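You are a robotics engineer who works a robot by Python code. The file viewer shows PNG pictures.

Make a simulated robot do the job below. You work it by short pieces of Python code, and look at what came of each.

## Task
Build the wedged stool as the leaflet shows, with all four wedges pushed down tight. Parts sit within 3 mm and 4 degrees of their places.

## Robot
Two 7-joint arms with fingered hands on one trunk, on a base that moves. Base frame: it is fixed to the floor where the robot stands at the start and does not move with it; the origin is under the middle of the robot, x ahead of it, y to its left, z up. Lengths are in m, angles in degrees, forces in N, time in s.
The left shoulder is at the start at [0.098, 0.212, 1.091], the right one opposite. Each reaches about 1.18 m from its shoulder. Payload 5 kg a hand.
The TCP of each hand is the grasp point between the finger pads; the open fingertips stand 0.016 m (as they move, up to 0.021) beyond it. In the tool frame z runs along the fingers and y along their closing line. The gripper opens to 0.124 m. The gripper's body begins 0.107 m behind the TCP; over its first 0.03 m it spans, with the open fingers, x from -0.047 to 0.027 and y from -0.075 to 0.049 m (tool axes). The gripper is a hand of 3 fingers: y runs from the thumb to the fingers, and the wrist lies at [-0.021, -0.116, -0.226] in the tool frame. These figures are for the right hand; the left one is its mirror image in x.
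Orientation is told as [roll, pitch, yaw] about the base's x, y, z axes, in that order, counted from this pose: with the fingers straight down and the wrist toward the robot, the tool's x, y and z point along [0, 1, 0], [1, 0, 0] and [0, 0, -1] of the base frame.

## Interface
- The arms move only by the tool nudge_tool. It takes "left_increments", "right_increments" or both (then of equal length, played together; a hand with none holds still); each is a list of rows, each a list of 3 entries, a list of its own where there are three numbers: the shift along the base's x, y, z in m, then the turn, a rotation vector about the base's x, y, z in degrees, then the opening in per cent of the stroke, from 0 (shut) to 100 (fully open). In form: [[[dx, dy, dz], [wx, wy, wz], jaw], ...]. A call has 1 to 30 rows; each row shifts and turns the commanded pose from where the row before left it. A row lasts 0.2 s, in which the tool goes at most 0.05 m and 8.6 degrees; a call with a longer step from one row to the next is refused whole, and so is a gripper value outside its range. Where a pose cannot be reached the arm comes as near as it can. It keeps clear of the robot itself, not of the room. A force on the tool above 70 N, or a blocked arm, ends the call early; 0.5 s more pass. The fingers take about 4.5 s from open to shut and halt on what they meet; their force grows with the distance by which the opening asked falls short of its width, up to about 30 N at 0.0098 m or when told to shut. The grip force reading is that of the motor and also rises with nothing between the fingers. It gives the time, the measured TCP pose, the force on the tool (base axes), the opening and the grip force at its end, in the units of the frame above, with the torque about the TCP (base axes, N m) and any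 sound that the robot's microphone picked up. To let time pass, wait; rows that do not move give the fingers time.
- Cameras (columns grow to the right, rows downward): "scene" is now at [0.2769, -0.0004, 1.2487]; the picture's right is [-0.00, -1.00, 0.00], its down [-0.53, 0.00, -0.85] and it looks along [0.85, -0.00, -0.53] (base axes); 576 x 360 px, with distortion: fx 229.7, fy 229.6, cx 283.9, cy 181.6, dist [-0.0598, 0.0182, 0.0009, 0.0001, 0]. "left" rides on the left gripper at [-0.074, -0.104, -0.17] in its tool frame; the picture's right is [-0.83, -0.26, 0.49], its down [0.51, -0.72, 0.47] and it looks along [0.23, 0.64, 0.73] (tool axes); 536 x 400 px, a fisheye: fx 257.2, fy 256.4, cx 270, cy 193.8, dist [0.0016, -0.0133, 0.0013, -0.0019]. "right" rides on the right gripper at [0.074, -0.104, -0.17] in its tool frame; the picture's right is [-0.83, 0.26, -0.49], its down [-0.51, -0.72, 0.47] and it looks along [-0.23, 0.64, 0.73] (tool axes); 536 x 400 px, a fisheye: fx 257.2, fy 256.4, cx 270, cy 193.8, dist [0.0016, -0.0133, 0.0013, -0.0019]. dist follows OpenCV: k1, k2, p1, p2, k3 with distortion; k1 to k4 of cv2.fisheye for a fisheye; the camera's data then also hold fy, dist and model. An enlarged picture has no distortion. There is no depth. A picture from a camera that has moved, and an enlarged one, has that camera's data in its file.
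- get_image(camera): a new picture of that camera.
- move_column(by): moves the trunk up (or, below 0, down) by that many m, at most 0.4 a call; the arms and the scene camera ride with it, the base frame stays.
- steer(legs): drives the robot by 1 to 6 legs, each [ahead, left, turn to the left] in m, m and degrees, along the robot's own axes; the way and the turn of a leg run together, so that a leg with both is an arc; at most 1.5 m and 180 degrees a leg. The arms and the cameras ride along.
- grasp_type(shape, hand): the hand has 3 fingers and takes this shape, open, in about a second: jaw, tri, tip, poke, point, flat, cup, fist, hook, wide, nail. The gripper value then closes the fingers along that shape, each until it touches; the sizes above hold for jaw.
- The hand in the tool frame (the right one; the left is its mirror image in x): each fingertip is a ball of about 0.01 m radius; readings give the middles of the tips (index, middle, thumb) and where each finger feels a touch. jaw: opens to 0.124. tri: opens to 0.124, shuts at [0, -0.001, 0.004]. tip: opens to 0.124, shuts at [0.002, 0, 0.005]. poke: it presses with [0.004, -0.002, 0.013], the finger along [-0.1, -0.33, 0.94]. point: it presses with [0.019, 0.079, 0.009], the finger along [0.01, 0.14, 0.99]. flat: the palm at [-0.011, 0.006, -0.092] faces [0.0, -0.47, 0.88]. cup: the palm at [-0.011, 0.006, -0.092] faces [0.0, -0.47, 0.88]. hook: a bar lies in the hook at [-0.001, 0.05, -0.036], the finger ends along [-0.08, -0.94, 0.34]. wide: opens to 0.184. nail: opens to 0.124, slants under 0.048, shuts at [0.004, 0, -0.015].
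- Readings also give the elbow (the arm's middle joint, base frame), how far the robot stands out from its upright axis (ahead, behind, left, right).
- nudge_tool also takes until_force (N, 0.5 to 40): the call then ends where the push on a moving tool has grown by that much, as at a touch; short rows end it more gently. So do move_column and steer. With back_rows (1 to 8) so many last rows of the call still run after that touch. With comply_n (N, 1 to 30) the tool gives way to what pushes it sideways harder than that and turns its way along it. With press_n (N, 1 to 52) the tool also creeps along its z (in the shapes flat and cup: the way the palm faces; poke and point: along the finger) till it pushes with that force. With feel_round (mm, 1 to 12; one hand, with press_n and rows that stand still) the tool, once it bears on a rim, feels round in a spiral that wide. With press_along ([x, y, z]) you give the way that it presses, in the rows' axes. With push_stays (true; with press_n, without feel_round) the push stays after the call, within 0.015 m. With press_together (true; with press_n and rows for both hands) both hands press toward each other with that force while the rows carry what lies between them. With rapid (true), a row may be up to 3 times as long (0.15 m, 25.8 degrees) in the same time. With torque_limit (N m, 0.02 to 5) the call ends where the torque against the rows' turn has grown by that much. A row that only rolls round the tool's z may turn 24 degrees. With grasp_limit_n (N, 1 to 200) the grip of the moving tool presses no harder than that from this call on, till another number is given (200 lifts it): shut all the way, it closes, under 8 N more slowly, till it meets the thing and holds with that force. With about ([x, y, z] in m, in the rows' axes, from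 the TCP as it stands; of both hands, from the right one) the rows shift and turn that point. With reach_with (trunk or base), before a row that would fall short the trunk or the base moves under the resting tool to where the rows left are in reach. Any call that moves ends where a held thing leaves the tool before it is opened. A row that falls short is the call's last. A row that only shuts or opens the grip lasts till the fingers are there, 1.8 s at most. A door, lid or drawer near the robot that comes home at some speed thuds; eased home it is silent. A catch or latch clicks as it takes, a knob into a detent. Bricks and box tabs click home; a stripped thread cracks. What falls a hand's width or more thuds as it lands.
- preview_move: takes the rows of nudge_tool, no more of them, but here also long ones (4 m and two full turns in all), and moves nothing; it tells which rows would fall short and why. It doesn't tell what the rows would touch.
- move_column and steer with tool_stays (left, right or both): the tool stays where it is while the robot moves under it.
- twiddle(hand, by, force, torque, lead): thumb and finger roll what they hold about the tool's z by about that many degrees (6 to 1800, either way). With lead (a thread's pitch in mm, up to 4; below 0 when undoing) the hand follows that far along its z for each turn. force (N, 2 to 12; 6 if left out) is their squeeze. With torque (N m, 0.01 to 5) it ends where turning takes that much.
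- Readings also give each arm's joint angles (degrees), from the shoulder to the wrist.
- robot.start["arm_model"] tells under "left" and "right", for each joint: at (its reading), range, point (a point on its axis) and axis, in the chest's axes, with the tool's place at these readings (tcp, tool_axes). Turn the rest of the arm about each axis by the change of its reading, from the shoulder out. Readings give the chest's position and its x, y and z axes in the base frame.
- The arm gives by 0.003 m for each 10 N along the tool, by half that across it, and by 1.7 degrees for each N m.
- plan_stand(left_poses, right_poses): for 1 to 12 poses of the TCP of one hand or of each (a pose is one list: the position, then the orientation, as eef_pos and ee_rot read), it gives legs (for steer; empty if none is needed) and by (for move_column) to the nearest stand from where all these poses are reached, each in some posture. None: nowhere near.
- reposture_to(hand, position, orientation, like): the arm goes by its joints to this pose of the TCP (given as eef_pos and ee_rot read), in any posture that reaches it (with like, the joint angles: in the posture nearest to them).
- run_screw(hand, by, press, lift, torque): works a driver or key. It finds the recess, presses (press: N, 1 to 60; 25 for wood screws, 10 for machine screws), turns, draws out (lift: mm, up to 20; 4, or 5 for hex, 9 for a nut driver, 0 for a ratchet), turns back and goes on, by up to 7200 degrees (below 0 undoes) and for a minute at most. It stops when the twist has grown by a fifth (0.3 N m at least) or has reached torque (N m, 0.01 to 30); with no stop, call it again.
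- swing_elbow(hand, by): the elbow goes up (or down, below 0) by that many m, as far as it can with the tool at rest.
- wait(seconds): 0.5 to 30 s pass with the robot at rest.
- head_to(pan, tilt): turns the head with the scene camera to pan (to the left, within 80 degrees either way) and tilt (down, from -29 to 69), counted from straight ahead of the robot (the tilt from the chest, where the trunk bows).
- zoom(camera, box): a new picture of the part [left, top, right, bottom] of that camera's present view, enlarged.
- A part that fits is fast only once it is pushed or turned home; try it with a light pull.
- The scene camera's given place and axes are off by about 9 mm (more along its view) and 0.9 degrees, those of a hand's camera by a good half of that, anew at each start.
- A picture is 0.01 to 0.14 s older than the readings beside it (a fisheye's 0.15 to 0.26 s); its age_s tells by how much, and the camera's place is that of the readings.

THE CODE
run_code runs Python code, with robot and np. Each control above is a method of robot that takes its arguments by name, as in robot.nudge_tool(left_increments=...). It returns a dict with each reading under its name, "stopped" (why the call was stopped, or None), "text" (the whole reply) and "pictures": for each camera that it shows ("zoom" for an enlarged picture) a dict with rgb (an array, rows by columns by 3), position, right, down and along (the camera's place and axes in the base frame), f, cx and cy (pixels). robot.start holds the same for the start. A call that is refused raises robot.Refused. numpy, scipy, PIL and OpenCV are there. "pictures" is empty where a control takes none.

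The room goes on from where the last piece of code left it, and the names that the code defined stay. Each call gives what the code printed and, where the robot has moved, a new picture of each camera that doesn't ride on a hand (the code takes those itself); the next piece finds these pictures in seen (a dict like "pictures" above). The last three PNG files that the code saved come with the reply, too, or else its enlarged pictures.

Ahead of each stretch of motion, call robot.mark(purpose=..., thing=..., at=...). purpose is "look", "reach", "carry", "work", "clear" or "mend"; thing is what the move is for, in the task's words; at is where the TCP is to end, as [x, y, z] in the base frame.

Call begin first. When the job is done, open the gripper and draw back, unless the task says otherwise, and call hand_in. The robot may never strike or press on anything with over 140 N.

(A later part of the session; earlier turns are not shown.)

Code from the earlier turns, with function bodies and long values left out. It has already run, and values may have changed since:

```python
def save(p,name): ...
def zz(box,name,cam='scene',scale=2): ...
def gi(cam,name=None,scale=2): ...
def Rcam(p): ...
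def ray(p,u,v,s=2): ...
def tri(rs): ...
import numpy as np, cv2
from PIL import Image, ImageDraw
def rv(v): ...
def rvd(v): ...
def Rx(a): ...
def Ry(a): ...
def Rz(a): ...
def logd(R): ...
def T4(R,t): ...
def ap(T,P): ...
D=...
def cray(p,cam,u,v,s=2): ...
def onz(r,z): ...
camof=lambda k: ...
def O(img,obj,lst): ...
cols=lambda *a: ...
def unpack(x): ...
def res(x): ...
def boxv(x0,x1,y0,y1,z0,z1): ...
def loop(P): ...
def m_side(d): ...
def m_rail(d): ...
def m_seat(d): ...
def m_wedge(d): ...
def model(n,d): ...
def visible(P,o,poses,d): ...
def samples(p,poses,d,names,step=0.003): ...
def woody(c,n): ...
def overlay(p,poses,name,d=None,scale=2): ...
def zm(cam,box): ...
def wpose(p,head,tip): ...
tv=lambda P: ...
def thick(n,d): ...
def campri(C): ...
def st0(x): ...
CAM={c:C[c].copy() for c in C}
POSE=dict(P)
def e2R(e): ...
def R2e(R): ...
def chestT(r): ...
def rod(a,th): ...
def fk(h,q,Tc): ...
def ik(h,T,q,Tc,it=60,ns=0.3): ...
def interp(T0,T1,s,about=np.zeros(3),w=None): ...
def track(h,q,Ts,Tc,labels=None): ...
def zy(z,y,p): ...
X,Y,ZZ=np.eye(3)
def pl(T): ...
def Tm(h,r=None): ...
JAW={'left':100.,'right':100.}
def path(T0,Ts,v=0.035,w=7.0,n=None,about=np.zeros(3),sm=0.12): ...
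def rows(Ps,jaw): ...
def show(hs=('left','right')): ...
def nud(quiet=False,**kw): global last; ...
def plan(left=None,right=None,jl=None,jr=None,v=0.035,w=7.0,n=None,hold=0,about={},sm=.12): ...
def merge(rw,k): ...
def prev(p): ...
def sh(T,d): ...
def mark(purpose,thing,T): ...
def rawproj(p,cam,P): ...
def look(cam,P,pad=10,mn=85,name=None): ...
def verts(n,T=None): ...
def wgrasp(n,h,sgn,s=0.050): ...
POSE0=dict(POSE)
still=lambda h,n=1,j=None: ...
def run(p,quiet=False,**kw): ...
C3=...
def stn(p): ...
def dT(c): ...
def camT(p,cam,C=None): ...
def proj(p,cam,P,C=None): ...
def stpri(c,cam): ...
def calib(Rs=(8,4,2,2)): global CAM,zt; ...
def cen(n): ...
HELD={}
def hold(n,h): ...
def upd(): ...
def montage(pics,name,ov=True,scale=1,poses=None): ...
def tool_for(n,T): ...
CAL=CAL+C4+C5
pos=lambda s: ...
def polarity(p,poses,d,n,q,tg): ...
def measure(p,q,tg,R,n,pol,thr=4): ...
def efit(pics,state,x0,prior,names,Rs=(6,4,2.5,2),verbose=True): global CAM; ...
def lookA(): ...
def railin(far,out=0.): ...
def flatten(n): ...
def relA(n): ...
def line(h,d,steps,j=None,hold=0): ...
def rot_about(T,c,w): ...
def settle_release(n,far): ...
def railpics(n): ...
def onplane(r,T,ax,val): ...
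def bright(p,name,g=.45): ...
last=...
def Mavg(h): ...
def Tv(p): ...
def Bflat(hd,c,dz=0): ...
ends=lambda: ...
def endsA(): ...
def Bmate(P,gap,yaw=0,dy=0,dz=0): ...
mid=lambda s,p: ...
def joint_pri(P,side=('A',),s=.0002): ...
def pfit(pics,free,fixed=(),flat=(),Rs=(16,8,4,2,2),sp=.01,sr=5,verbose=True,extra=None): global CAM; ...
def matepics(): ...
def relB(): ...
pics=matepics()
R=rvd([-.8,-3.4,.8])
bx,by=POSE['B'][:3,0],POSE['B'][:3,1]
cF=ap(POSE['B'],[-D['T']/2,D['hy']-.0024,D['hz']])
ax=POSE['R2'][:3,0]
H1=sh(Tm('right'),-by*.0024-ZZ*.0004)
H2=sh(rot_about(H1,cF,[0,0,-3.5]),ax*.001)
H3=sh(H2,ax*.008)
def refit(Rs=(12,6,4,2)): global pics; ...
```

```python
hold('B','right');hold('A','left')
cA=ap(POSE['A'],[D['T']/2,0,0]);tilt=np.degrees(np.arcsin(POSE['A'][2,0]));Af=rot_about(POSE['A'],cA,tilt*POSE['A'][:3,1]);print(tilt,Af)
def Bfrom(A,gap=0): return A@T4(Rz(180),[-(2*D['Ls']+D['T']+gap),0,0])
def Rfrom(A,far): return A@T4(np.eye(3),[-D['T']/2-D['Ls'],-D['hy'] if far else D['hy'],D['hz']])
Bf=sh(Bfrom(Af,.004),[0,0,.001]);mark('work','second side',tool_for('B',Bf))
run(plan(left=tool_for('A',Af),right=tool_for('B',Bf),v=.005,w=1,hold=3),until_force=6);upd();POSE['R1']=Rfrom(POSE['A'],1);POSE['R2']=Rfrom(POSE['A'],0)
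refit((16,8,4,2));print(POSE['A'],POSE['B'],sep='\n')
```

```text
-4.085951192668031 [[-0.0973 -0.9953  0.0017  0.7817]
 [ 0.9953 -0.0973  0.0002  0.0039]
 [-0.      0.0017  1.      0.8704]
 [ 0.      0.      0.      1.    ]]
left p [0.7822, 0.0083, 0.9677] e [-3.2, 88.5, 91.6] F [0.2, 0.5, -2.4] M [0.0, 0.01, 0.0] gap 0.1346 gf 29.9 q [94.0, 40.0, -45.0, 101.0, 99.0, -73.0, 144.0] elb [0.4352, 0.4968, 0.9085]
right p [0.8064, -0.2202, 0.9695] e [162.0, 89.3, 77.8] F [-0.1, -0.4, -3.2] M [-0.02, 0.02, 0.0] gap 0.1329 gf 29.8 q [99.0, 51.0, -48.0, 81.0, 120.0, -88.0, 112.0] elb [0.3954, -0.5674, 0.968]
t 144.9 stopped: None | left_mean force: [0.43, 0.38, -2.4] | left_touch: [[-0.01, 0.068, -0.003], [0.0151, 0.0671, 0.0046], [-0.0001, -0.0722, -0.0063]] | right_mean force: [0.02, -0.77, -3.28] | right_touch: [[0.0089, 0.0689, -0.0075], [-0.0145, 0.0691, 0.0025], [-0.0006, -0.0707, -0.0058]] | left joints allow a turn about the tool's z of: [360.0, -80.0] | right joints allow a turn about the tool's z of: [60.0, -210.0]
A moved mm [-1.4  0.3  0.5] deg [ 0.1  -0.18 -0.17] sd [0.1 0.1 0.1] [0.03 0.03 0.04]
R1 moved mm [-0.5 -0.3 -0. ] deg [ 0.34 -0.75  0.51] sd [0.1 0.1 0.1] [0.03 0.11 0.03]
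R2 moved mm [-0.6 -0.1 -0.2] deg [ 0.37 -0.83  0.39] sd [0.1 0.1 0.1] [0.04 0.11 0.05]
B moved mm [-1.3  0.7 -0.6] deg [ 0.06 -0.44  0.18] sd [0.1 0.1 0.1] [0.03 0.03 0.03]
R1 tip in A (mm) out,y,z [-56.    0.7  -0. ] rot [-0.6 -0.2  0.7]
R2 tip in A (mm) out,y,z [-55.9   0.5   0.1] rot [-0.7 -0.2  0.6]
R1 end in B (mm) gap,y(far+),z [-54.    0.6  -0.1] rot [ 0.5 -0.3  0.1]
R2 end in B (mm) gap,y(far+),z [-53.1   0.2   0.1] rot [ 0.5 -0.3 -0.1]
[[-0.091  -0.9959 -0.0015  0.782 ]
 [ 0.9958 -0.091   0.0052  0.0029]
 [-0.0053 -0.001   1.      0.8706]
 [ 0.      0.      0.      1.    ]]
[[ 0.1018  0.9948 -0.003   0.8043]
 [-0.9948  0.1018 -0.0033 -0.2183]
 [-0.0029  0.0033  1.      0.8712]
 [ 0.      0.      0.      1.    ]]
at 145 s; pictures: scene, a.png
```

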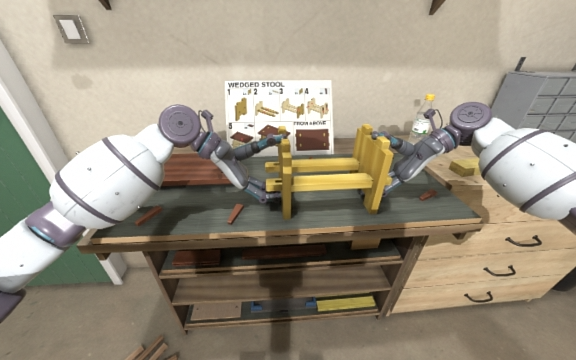

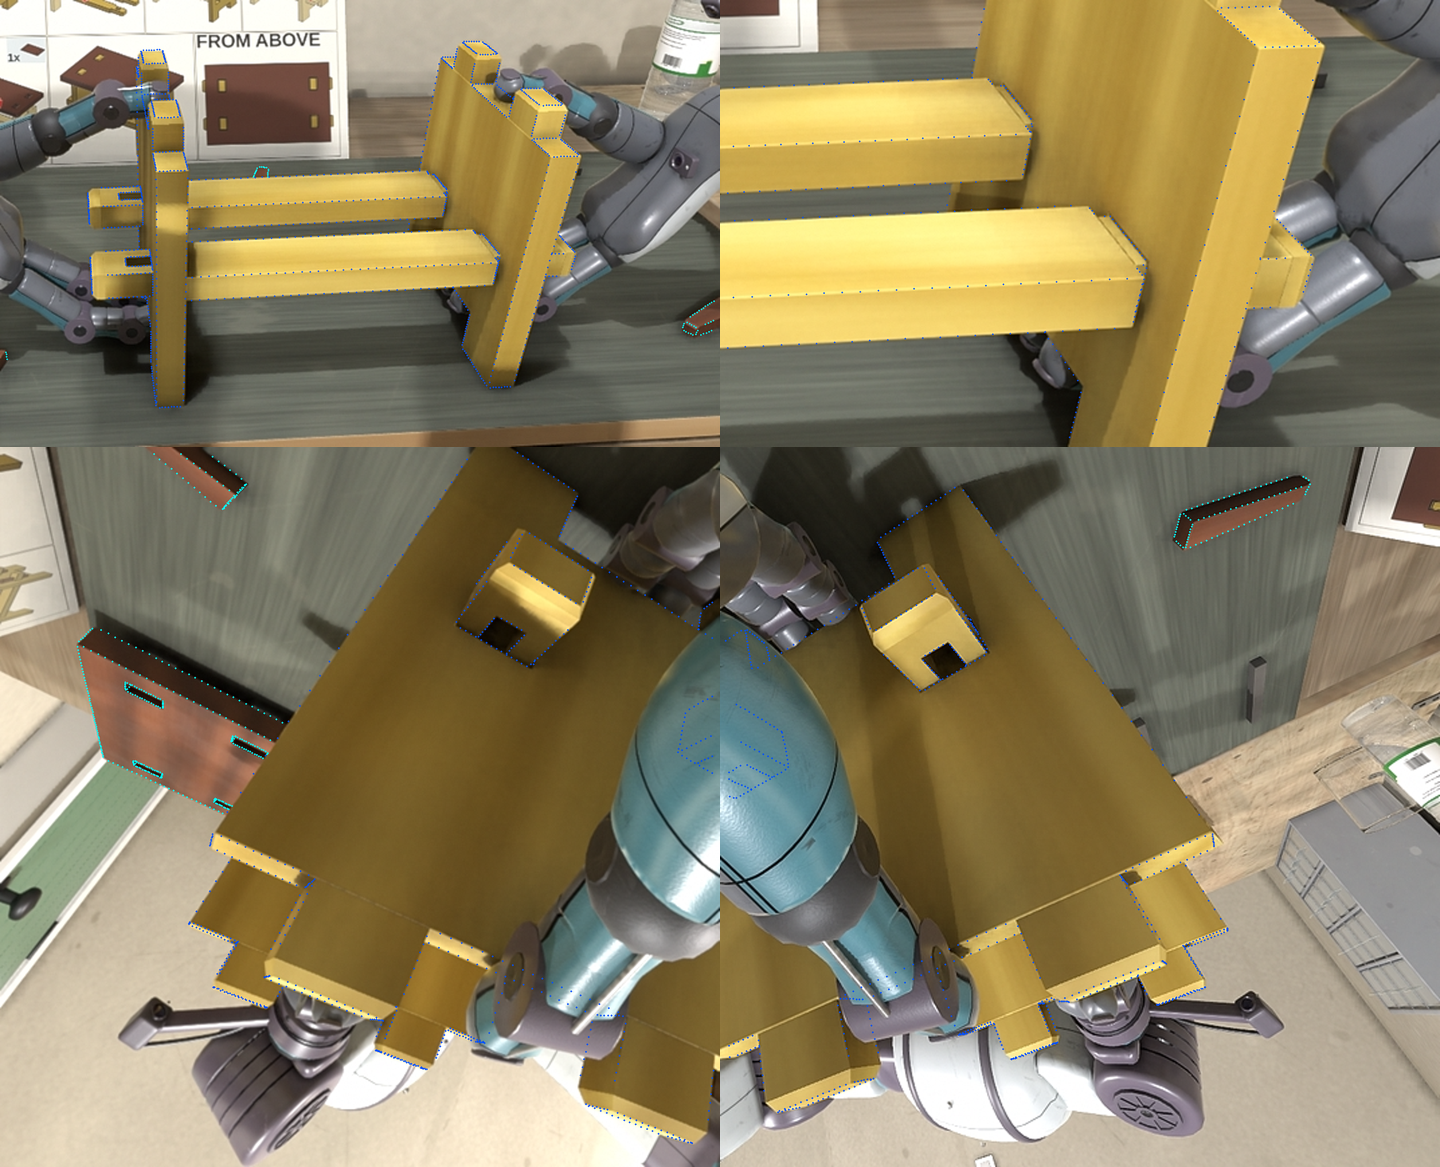

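```python
ax=POSE['R1'][:3,0].copy();ax[2]=0
rr=line('right',ax,[.002,.0015]+[.001]*8,hold=2);ll=[[[0,0,0],[0,0,.25],0]]*2+still('left',len(rr)-2)
nud(right_increments=rr,left_increments=ll,until_force=6)
nud(right_increments=line('right',-ZZ,[.001,.001],hold=3),left_increments=line('left',-ZZ,[.001,.0005],hold=3));upd()
refit();print(POSE['A'],POSE['B'],sep='\n')
```

```text
left p [0.7826, 0.0103, 0.9682] e [1.5, 88.5, 97.0] F [-0.7, 0.3, -1.9] M [0.04, 0.04, 0.03] gap 0.1346 gf 30.2 q [94.0, 40.0, -45.0, 101.0, 99.0, -73.0, 144.0] elb [0.4345, 0.499, 0.9114]
right p [0.8066, -0.2151, 0.9699] e [153.7, 89.5, 69.5] F [-0.1, -0.2, -3.6] M [-0.04, 0.01, 0.0] gap 0.1327 gf 29.9 q [99.0, 51.0, -48.0, 81.0, 120.0, -88.0, 113.0] elb [0.3962, -0.5633, 0.9666]
t 146.9 stopped: stopped in row 8 (right hand): the force on the tool changed by as much as was asked; the commanded pose now lies on the row's line, as far along as the tool got | left_touch: [[-0.01, 0.0681, -0.0026], [0.0144, 0.0673, 0.0056], [-0.0001, -0.0727, -0.0065]] | right_touch: [[0.009, 0.0684, -0.0067], [-0.0153, 0.0693, 0.003], [-0.0001, -0.0708, -0.0064]] | left joints allow a turn about the tool's z of: [360.0, -70.0] | right joints allow a turn about the tool's z of: [60.0, -210.0] | stopped in row 8 (right hand): the force on the tool changed by as much as was asked; the commanded pose now lies on the row's line, as far along as the tool got
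left p [0.7824, 0.0103, 0.968] e [-1.7, 88.5, 93.7] F [-0.7, 0.0, 2.3] M [0.04, 0.06, 0.0] gap 0.1346 gf 30.5 q [94.0, 40.0, -45.0, 101.0, 99.0, -73.0, 144.0] elb [0.4345, 0.499, 0.9114]
right p [0.8053, -0.2158, 0.9689] e [165.7, 89.1, 81.3] F [-0.2, -1.3, -3.5] M [-0.02, 0.04, 0.0] gap 0.1327 gf 29.9 q [98.0, 51.0, -47.0, 81.0, 120.0, -88.0, 112.0] elb [0.3963, -0.5652, 0.9672]
t 148.0 stopped: None | left_mean force: [-0.09, 0.53, 2.85] | left_touch: [[-0.0099, 0.0669, -0.0031], [0.015, 0.067, 0.0047], [-0.0009, -0.0739, -0.0057]] | right_mean force: [0.13, -0.29, -3.53] | right_touch: [[0.0099, 0.0688, -0.0068], [-0.0149, 0.0688, 0.003], [-0.0006, -0.0708, -0.0058]] | left joints allow a turn about the tool's z of: [360.0, -80.0] | right joints allow a turn about the tool's z of: [60.0, -210.0]
A moved mm [-1.5  0.1  0. ] deg [ 0.06 -0.08 -0.42] sd [0.1 0.1 0.1] [0.03 0.03 0.03]
R1 moved mm [-0.2  2.3 -0.3] deg [ 0.04 -0.01 -0.15] sd [0.1 0.1 0.1] [0.03 0.11 0.03]
R2 moved mm [-0.   1.6 -0.3] deg [ 0.13  0.01 -0.07] sd [0.1 0.1 0.1] [0.04 0.11 0.05]
B moved mm [-0.9  0.7 -0.3] deg [-0.07 -0.44  0.35] sd [0.1 0.1 0.1] [0.03 0.02 0.03]
R1 tip in A (mm) out,y,z [-56.4   0.2   0.1] rot [-0.7 -0.3  0.2]
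R2 tip in A (mm) out,y,z [-56.1   0.1   0.3] rot [-0.8 -0.4  0.1]
R1 end in B (mm) gap,y(far+),z [-56.1   0.5  -0.1] rot [ 0.5 -0.3 -0.1]
R2 end in B (mm) gap,y(far+),z [-56.1   0.3  -0.1] rot [ 0.6 -0.2 -0.1]
[[-0.0971 -0.9953  0.0008  0.7819]
 [ 0.9953 -0.0971  0.0061  0.0046]
 [-0.006   0.0014  1.      0.8704]
 [ 0.      0.      0.      1.    ]]
[[ 0.1014  0.9948 -0.0027  0.8037]
 [-0.9948  0.1014 -0.0046 -0.2138]
 [-0.0043  0.0032  1.      0.8708]
 [ 0.      0.      0.      1.    ]]
at 148 s; pictures: scene, a.png
```

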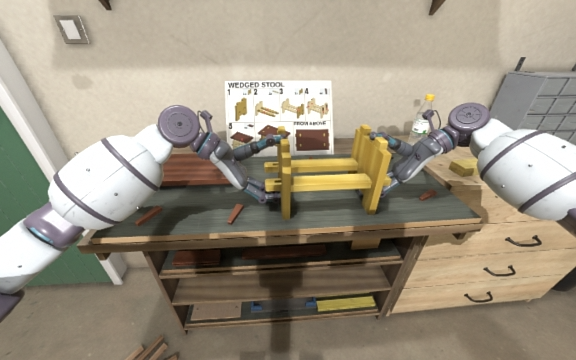

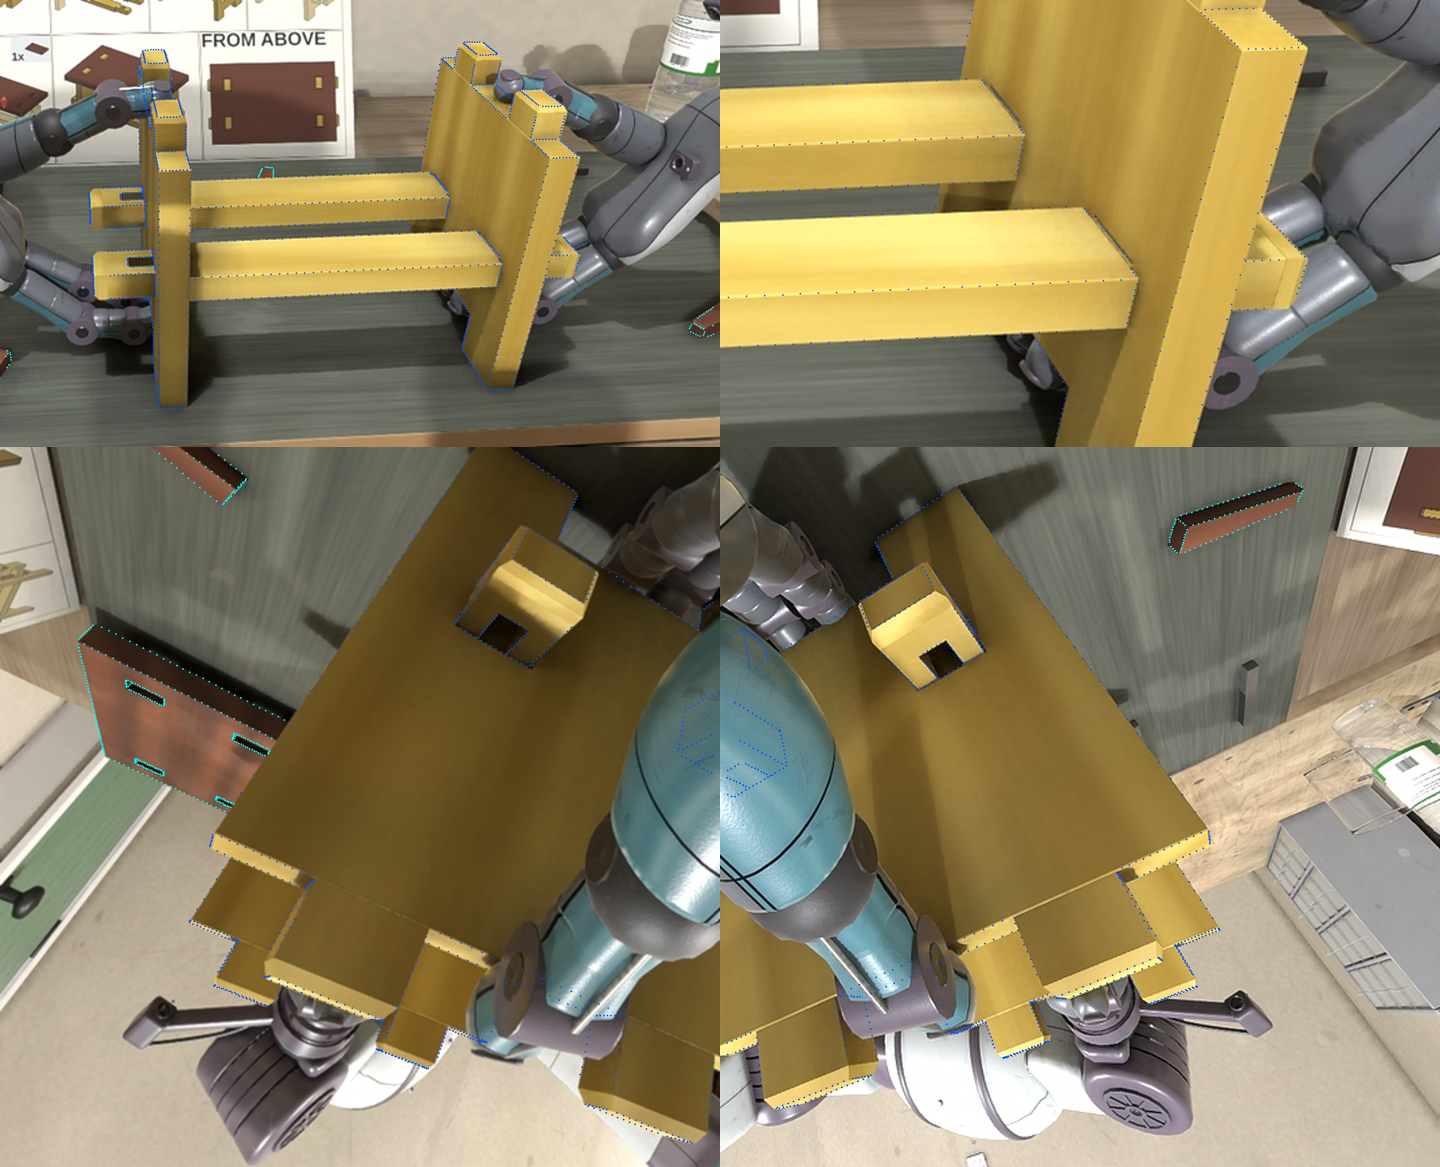

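```python
ws=['W1','W2','W3','W4']
def stw(x):
    d=dict(D);P={}
    for j,n in enumerate(ws):
        a=x[4*j:4*j+4];T=POSE0[n];P[n]=T4(rv([0,0,a[2]])@T[:3,:3],T[:3,3]+[a[0],a[1],0]);d['wo'+n[1]]=a[3]
    return d,CAM,(lambda p:{n:P[n] for n in ws if n in p['objs']})
x=efit(CAL,stw,np.zeros(16),lambda x:x/.1,ws,Rs=(4,3,2),verbose=False);print(x.reshape(4,4)*1000,efit.sd.reshape(4,4)[:,3]*1000)
p=C3[3];im=overlay(p,{'W2':POSE0['W2']},'a.png')
p=zm('scene',[280,85,330,122]);Image.fromarray(p['rgb']).resize((1728,1074),Image.BICUBIC).save('b.png')
```

```text
[[  0.221    0.007  -66.3738  -4.8157]
 [  0.0544   0.04   -69.1407  -4.8968]
 [  0.1474  -0.0899 -66.6021  -4.7279]
 [  0.1312  -0.1992 -59.7788  -4.2708]] [0.4787 0.4731 0.3175 0.809 ]
at 148 s; pictures: a.png, b.png
```

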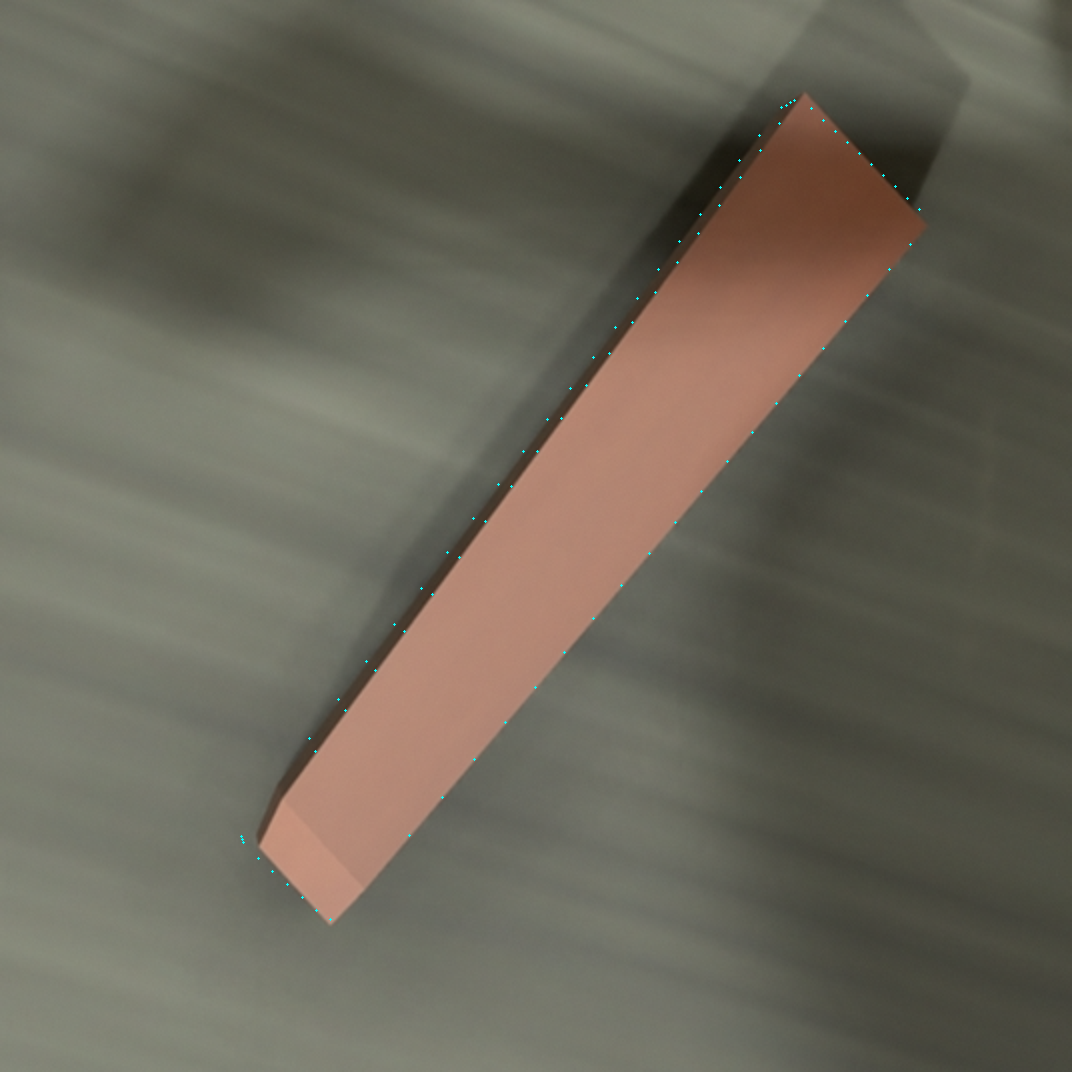

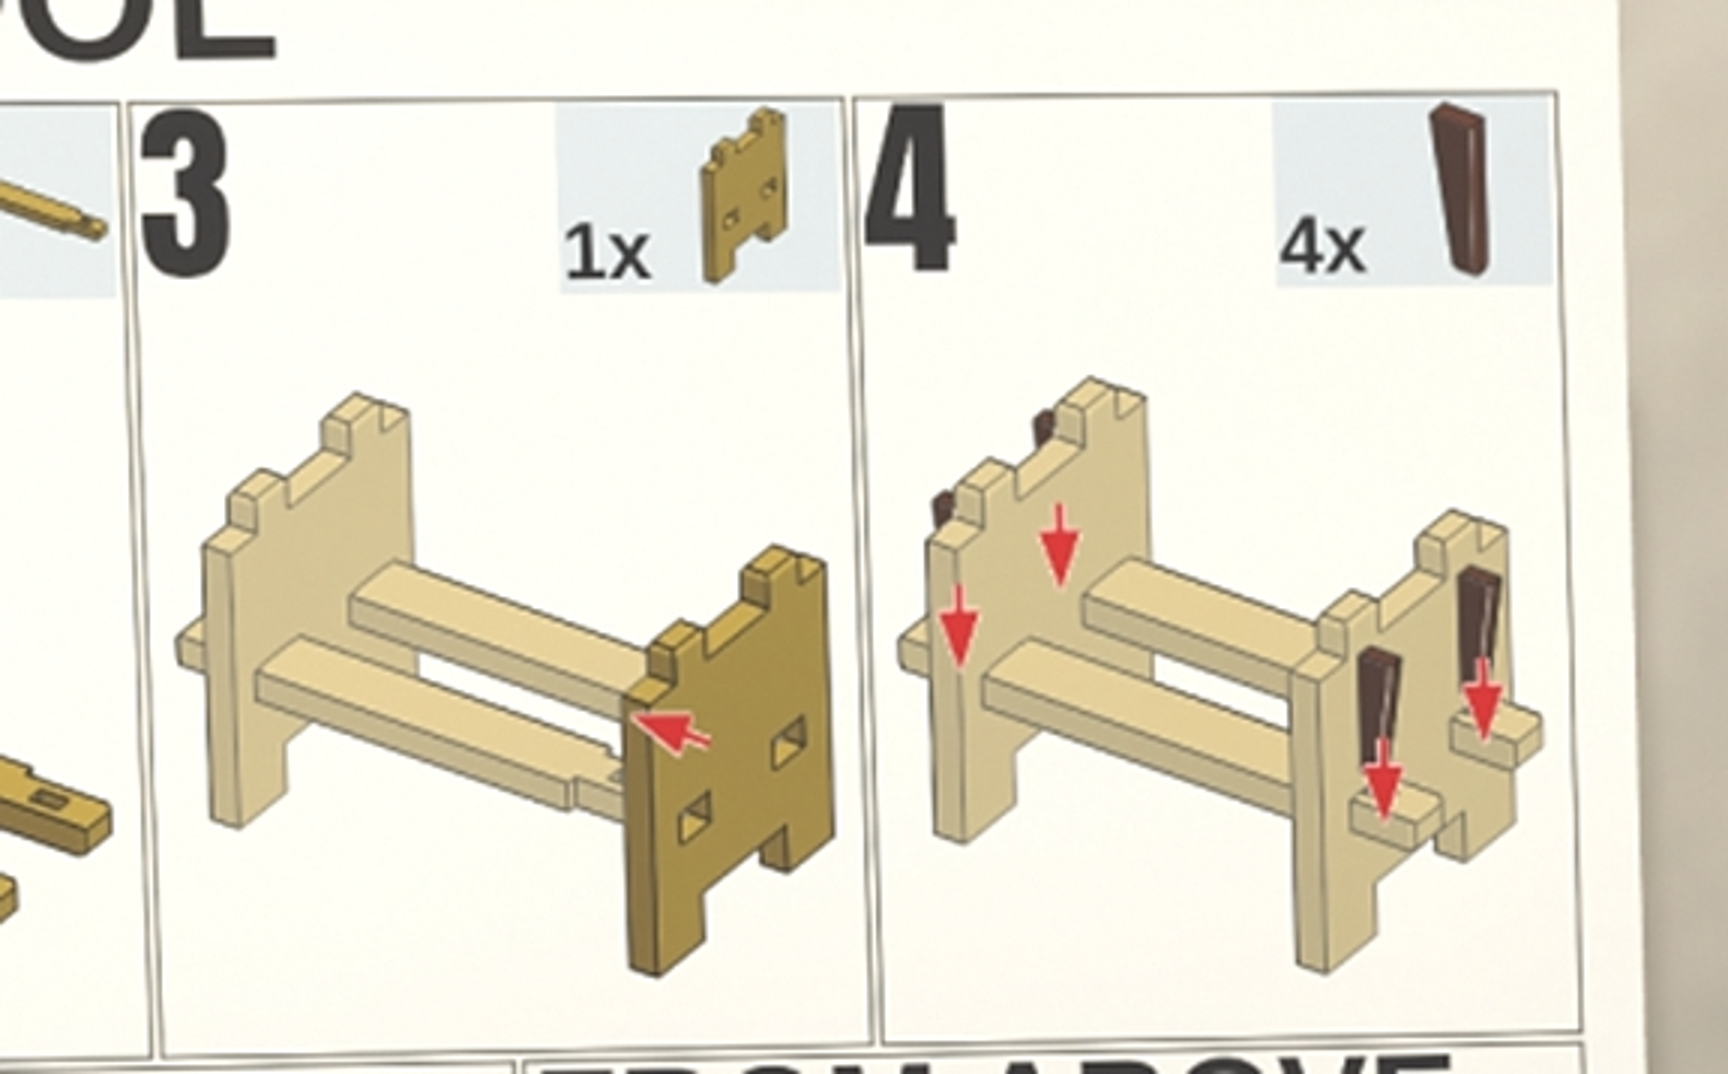

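```python
for j,n in enumerate(ws):
    D['wo'+n[1]]=-.005
    for P in (POSE,POSE0):
        if P is POSE0 and POSE0[n] is POSE[n]: continue
        P[n][:3,:3]=Rz(-4.03)@P[n][:3,:3]
D['wo']=-.005
p=gi('scene');p['cam']='scene';im=Image.fromarray(p['rgb']).resize((1728,1080),Image.BICUBIC);dr=ImageDraw.Draw(im);Tc=chestT(last)
for h in JAW:
    F,P,A=fk(h,np.array(last[h+'_joint angles']),Tc);w=P[5];u=A[4]*np.sign(A[4]@(P[3]-w));print(h,w,P[3],np.linalg.norm(P[3]-w))
    for s in np.arange(0,.45,.05):
        c=w+u*s;n=np.cross(u,c-p['position']);n/=np.linalg.norm(n)
        for r in np.arange(-.08,.081,.02):
            a,b=rawproj(p,'scene',c+n*r)[0]*3+1;dr.ellipse([a-2,b-2,a+2,b+2],fill=(255,0,0) if abs(r)<1e-6 else (0,0,255))
im.save('a.png')
```

```text
left [0.7386 0.229  1.0894] [0.4355 0.4986 0.9111] 0.4431430729064619
right [ 0.805  -0.4444  1.082 ] [ 0.3952 -0.5659  0.9653] 0.4430842385379895
at 148 s; pictures: a.png
```

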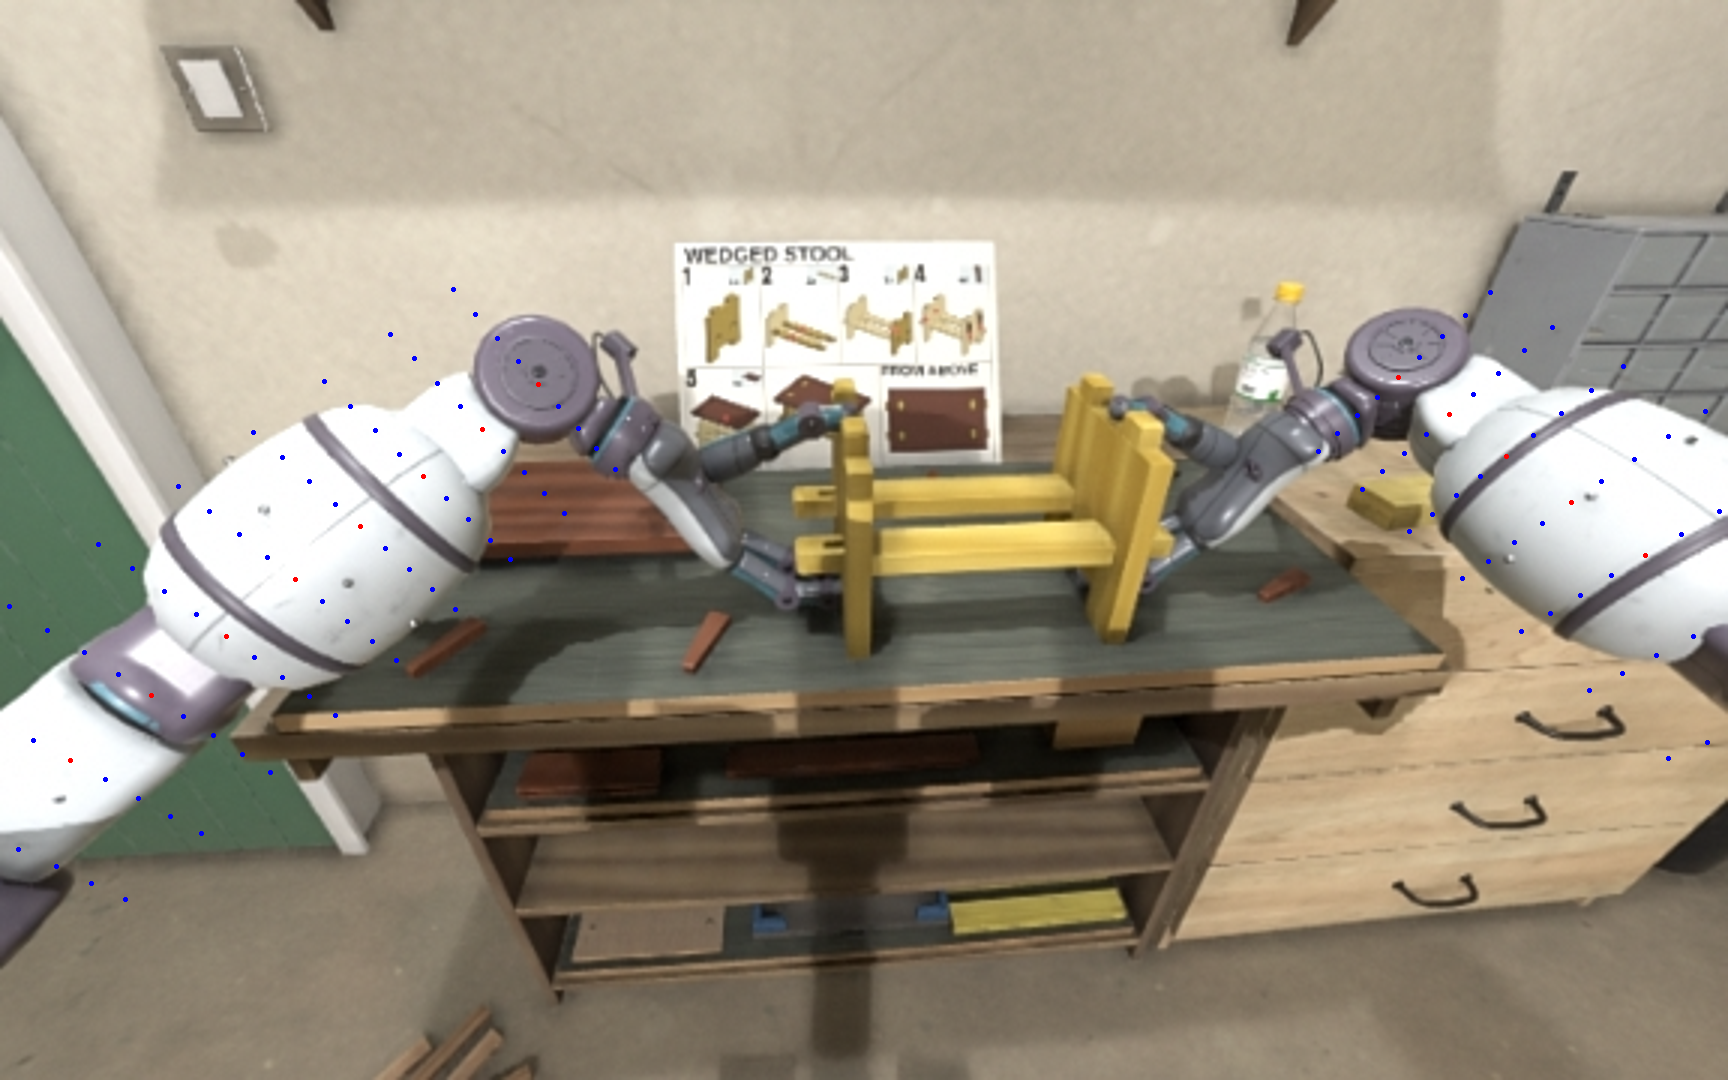

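```python
HELD.clear();ax=POSE['R1'][:3,0].copy();ax[2]=0
TLh,TRh=Tm('left'),Tm('right');mark('clear','sides',sh(TRh,-ax*.09+ZZ*.03))
nud(right_increments=[[(ax*.001).tolist(),[0,0,0],79]]+still('right',1,79),left_increments=[[(-ax*.001+ZZ*.001).tolist(),[0,0,0],79]]+still('left',1,79))
pics=matepics()
for p in pics:
    if p is not None: p['hands']={h:Tm(h) for h in JAW}
if 'right_touch' not in last and 'left_touch' not in last:
    TLh,TRh=Tm('left'),Tm('right')
    run(plan(left=[sh(TLh,ax*.03),sh(TLh,ax*.07+ZZ*.018),sh(TLh,ax*.10+[-.03,0,.05])],right=[sh(TRh,-ax*.03),sh(TRh,-ax*.07+ZZ*.018),sh(TRh,-ax*.10+[-.03,0,.05])],v=.015,sm=.06,hold=2))
    pics=matepics();pics[2]=look('right',np.r_[verts('B')]);pfit(pics,['A','R1','R2','B'],['W3','W2','S'],Rs=(12,6,4,2),extra=lambda P:joint_pri(P,'AB'),sp=.002,sr=1,verbose=False);montage(pics[:4],'a.png');relA('R1');relA('R2');relB()
```

```text
left p [0.7823, 0.0094, 0.9676] e [-3.2, 88.4, 92.5] F [0.1, -0.6, 1.4] M [0.0, 0.01, 0.02] gap 0.1387 gf 0.2 q [94.0, 40.0, -45.0, 101.0, 99.0, -73.0, 144.0] elb [0.4345, 0.499, 0.9114]
right p [0.8048, -0.2157, 0.969] e [165.5, 89.2, 81.0] F [-0.2, -0.3, -1.1] M [-0.01, 0.0, 0.0] gap 0.1377 gf 0.0 q [98.0, 51.0, -47.0, 81.0, 120.0, -88.0, 112.0] elb [0.3963, -0.5652, 0.9672]
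t 148.9 stopped: None | left_touch: [-, -, [-0.0005, -0.0729, -0.0077]] | right_touch: [[0.0108, 0.0688, -0.008], -, -] | left joints allow a turn about the tool's z of: [360.0, -70.0] | right joints allow a turn about the tool's z of: [60.0, -210.0]
at 149 s; pictures: scene, 557_zoom.png, 559_zoom.png, 561_zoom.png
```

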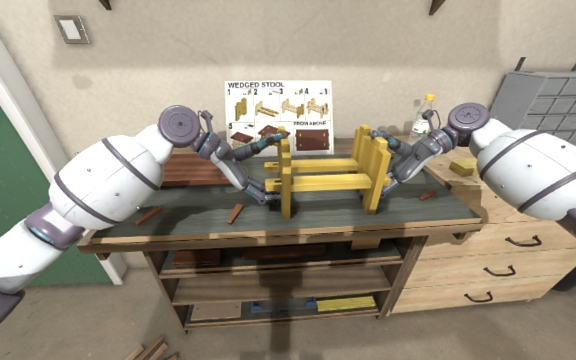

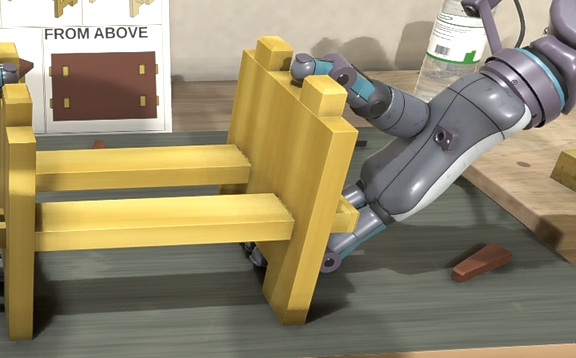

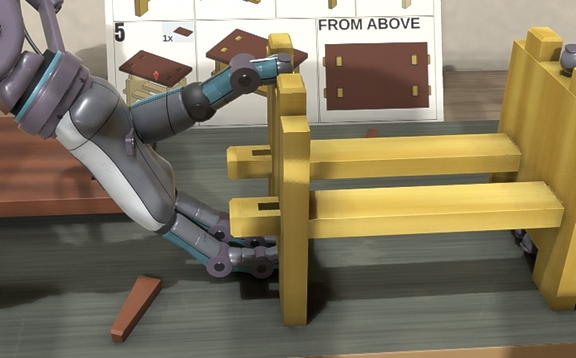

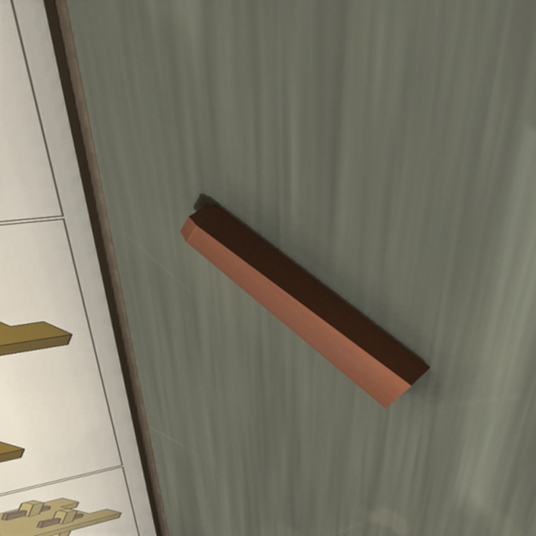

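```python
nud(right_increments=still('right',3,81),left_increments=[[[0,0,.0015],[0,0,0],81]]+still('left',2,81))
if 'right_touch' not in last and 'left_touch' not in last:
    TLh,TRh=Tm('left'),Tm('right')
    run(plan(left=[sh(TLh,ax*.03),sh(TLh,ax*.07+ZZ*.018),sh(TLh,ax*.10+[-.03,0,.05])],right=[sh(TRh,-ax*.03),sh(TRh,-ax*.07+ZZ*.018),sh(TRh,-ax*.10+[-.03,0,.05])],v=.015,sm=.06,hold=2))
    pics=matepics();pics[2]=look('right',np.r_[verts('B')]);pfit(pics,['A','R1','R2','B'],['W3','W2','S'],Rs=(12,6,4,2),extra=lambda P:joint_pri(P,'AB'),sp=.002,sr=1,verbose=False);montage(pics[:4],'a.png');relA('R1');relA('R2');relB()
```

```text
left p [0.7797, 0.0082, 0.9706] e [-8.8, 88.7, 86.9] F [0.4, -1.4, 3.8] M [-0.02, -0.05, 0.02] gap 0.1487 gf 0.1 q [94.0, 40.0, -45.0, 101.0, 99.0, -73.0, 145.0] elb [0.4391, 0.4971, 0.9127]
right p [0.8049, -0.2139, 0.9712] e [158.0, 88.8, 73.6] F [0.2, 1.0, 5.7] M [0.08, 0.0, 0.01] gap 0.1498 gf 0.1 q [98.0, 51.0, -47.0, 81.0, 120.0, -88.0, 112.0] elb [0.3963, -0.5652, 0.9672]
t 150.1 stopped: None | left_mean force: [1.2, -1.1, 3.38] | left_touch: [-, [0.0146, 0.1011, -0.0223], -] | right_mean force: [0.88, 1.48, 4.19] | right_touch: [-, [-0.0149, 0.1009, -0.0226], -] | left joints allow a turn about the tool's z of: [360.0, -70.0] | right joints allow a turn about the tool's z of: [60.0, -210.0]
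at 150 s; pictures: scene
```

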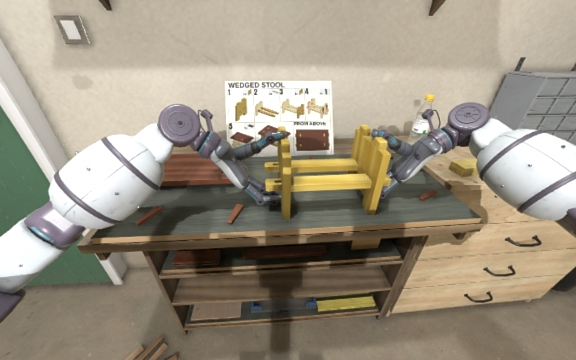

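```python
TLh,TRh=sh(Tm('left'),ZZ*.002),sh(Tm('right'),ZZ*.0022)
p={h+'_increments':[[[0,0,.002],[0,0,0],81]]+rows(path(T,[sh(T,s*ax*.03),sh(T,s*ax*.07+ZZ*.018),sh(T,s*ax*.10+[-.03,0,.05])],.015,7,12,sm=.06),81)+still(h,2) for h,T,s in(('left',TLh,1),('right',TRh,-1))}
run(p)
pics=matepics();pics[2]=look('right',np.r_[verts('B')]);pfit(pics,['A','R1','R2','B'],['W3','W2','S'],Rs=(12,6,4,2),extra=lambda P:joint_pri(P,'AB'),sp=.002,sr=1,verbose=False);montage(pics[:4],'a.png');relA('R1');relA('R2');relB()
```

```text
left p [0.7421, 0.1079, 1.0199] e [-2.6, 88.5, 93.0] F [-0.1, -0.3, 0.0] M [0.0, 0.01, 0.0] gap 0.149 gf 0.1 q [92.0, 50.0, -38.0, 106.0, 107.0, -78.0, 143.0] elb [0.3855, 0.5649, 0.9381]
right p [0.7853, -0.3115, 1.021] e [164.2, 89.1, 79.9] F [-0.1, -0.2, -0.2] M [0.0, -0.03, -0.01] gap 0.1508 gf 0.0 q [101.0, 56.0, -45.0, 77.0, 124.0, -96.0, 109.0] elb [0.3682, -0.5955, 0.9954]
t 153.2 stopped: None | left_mean force: [0.03, -0.22, 0.17] | right_mean force: [-0.39, 0.27, 0.03] | left joints allow a turn about the tool's z of: [100.0, -70.0] | right joints allow a turn about the tool's z of: [40.0, -210.0]
A moved mm [ 0.3 -0.1 -0.1] deg [0.11 0.02 0.11] sd [0.1 0.1 0.1] [0.03 0.02 0.03]
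R1 moved mm [ 0.2 -0.1 -0.3] deg [ 0.05  0.24 -0.05] sd [0.1 0.1 0.1] [0.02 0.12 0.02]
R2 moved mm [ 0.3 -0.  -0.2] deg [-0.05  0.4  -0.04] sd [0.1 0.1 0.1] [0.02 0.11 0.02]
B moved mm [ 0.5  0.2 -0.5] deg [-0.3   0.18 -0.09] sd [0.1 0.1 0.1] [0.03 0.02 0.03]
R1 tip in A (mm) out,y,z [-56.3   0.    0.1] rot [-0.5 -0.2  0. ]
R2 tip in A (mm) out,y,z [-56.2  -0.1   0.1] rot [-0.4 -0.2 -0. ]
R1 end in B (mm) gap,y(far+),z [-56.2   0.1  -0.2] rot [ 0.5  0.  -0. ]
R2 end in B (mm) gap,y(far+),z [-56.2   0.1  -0.2] rot [ 0.4  0.1 -0.1]
at 153 s; pictures: scene, a.png
```

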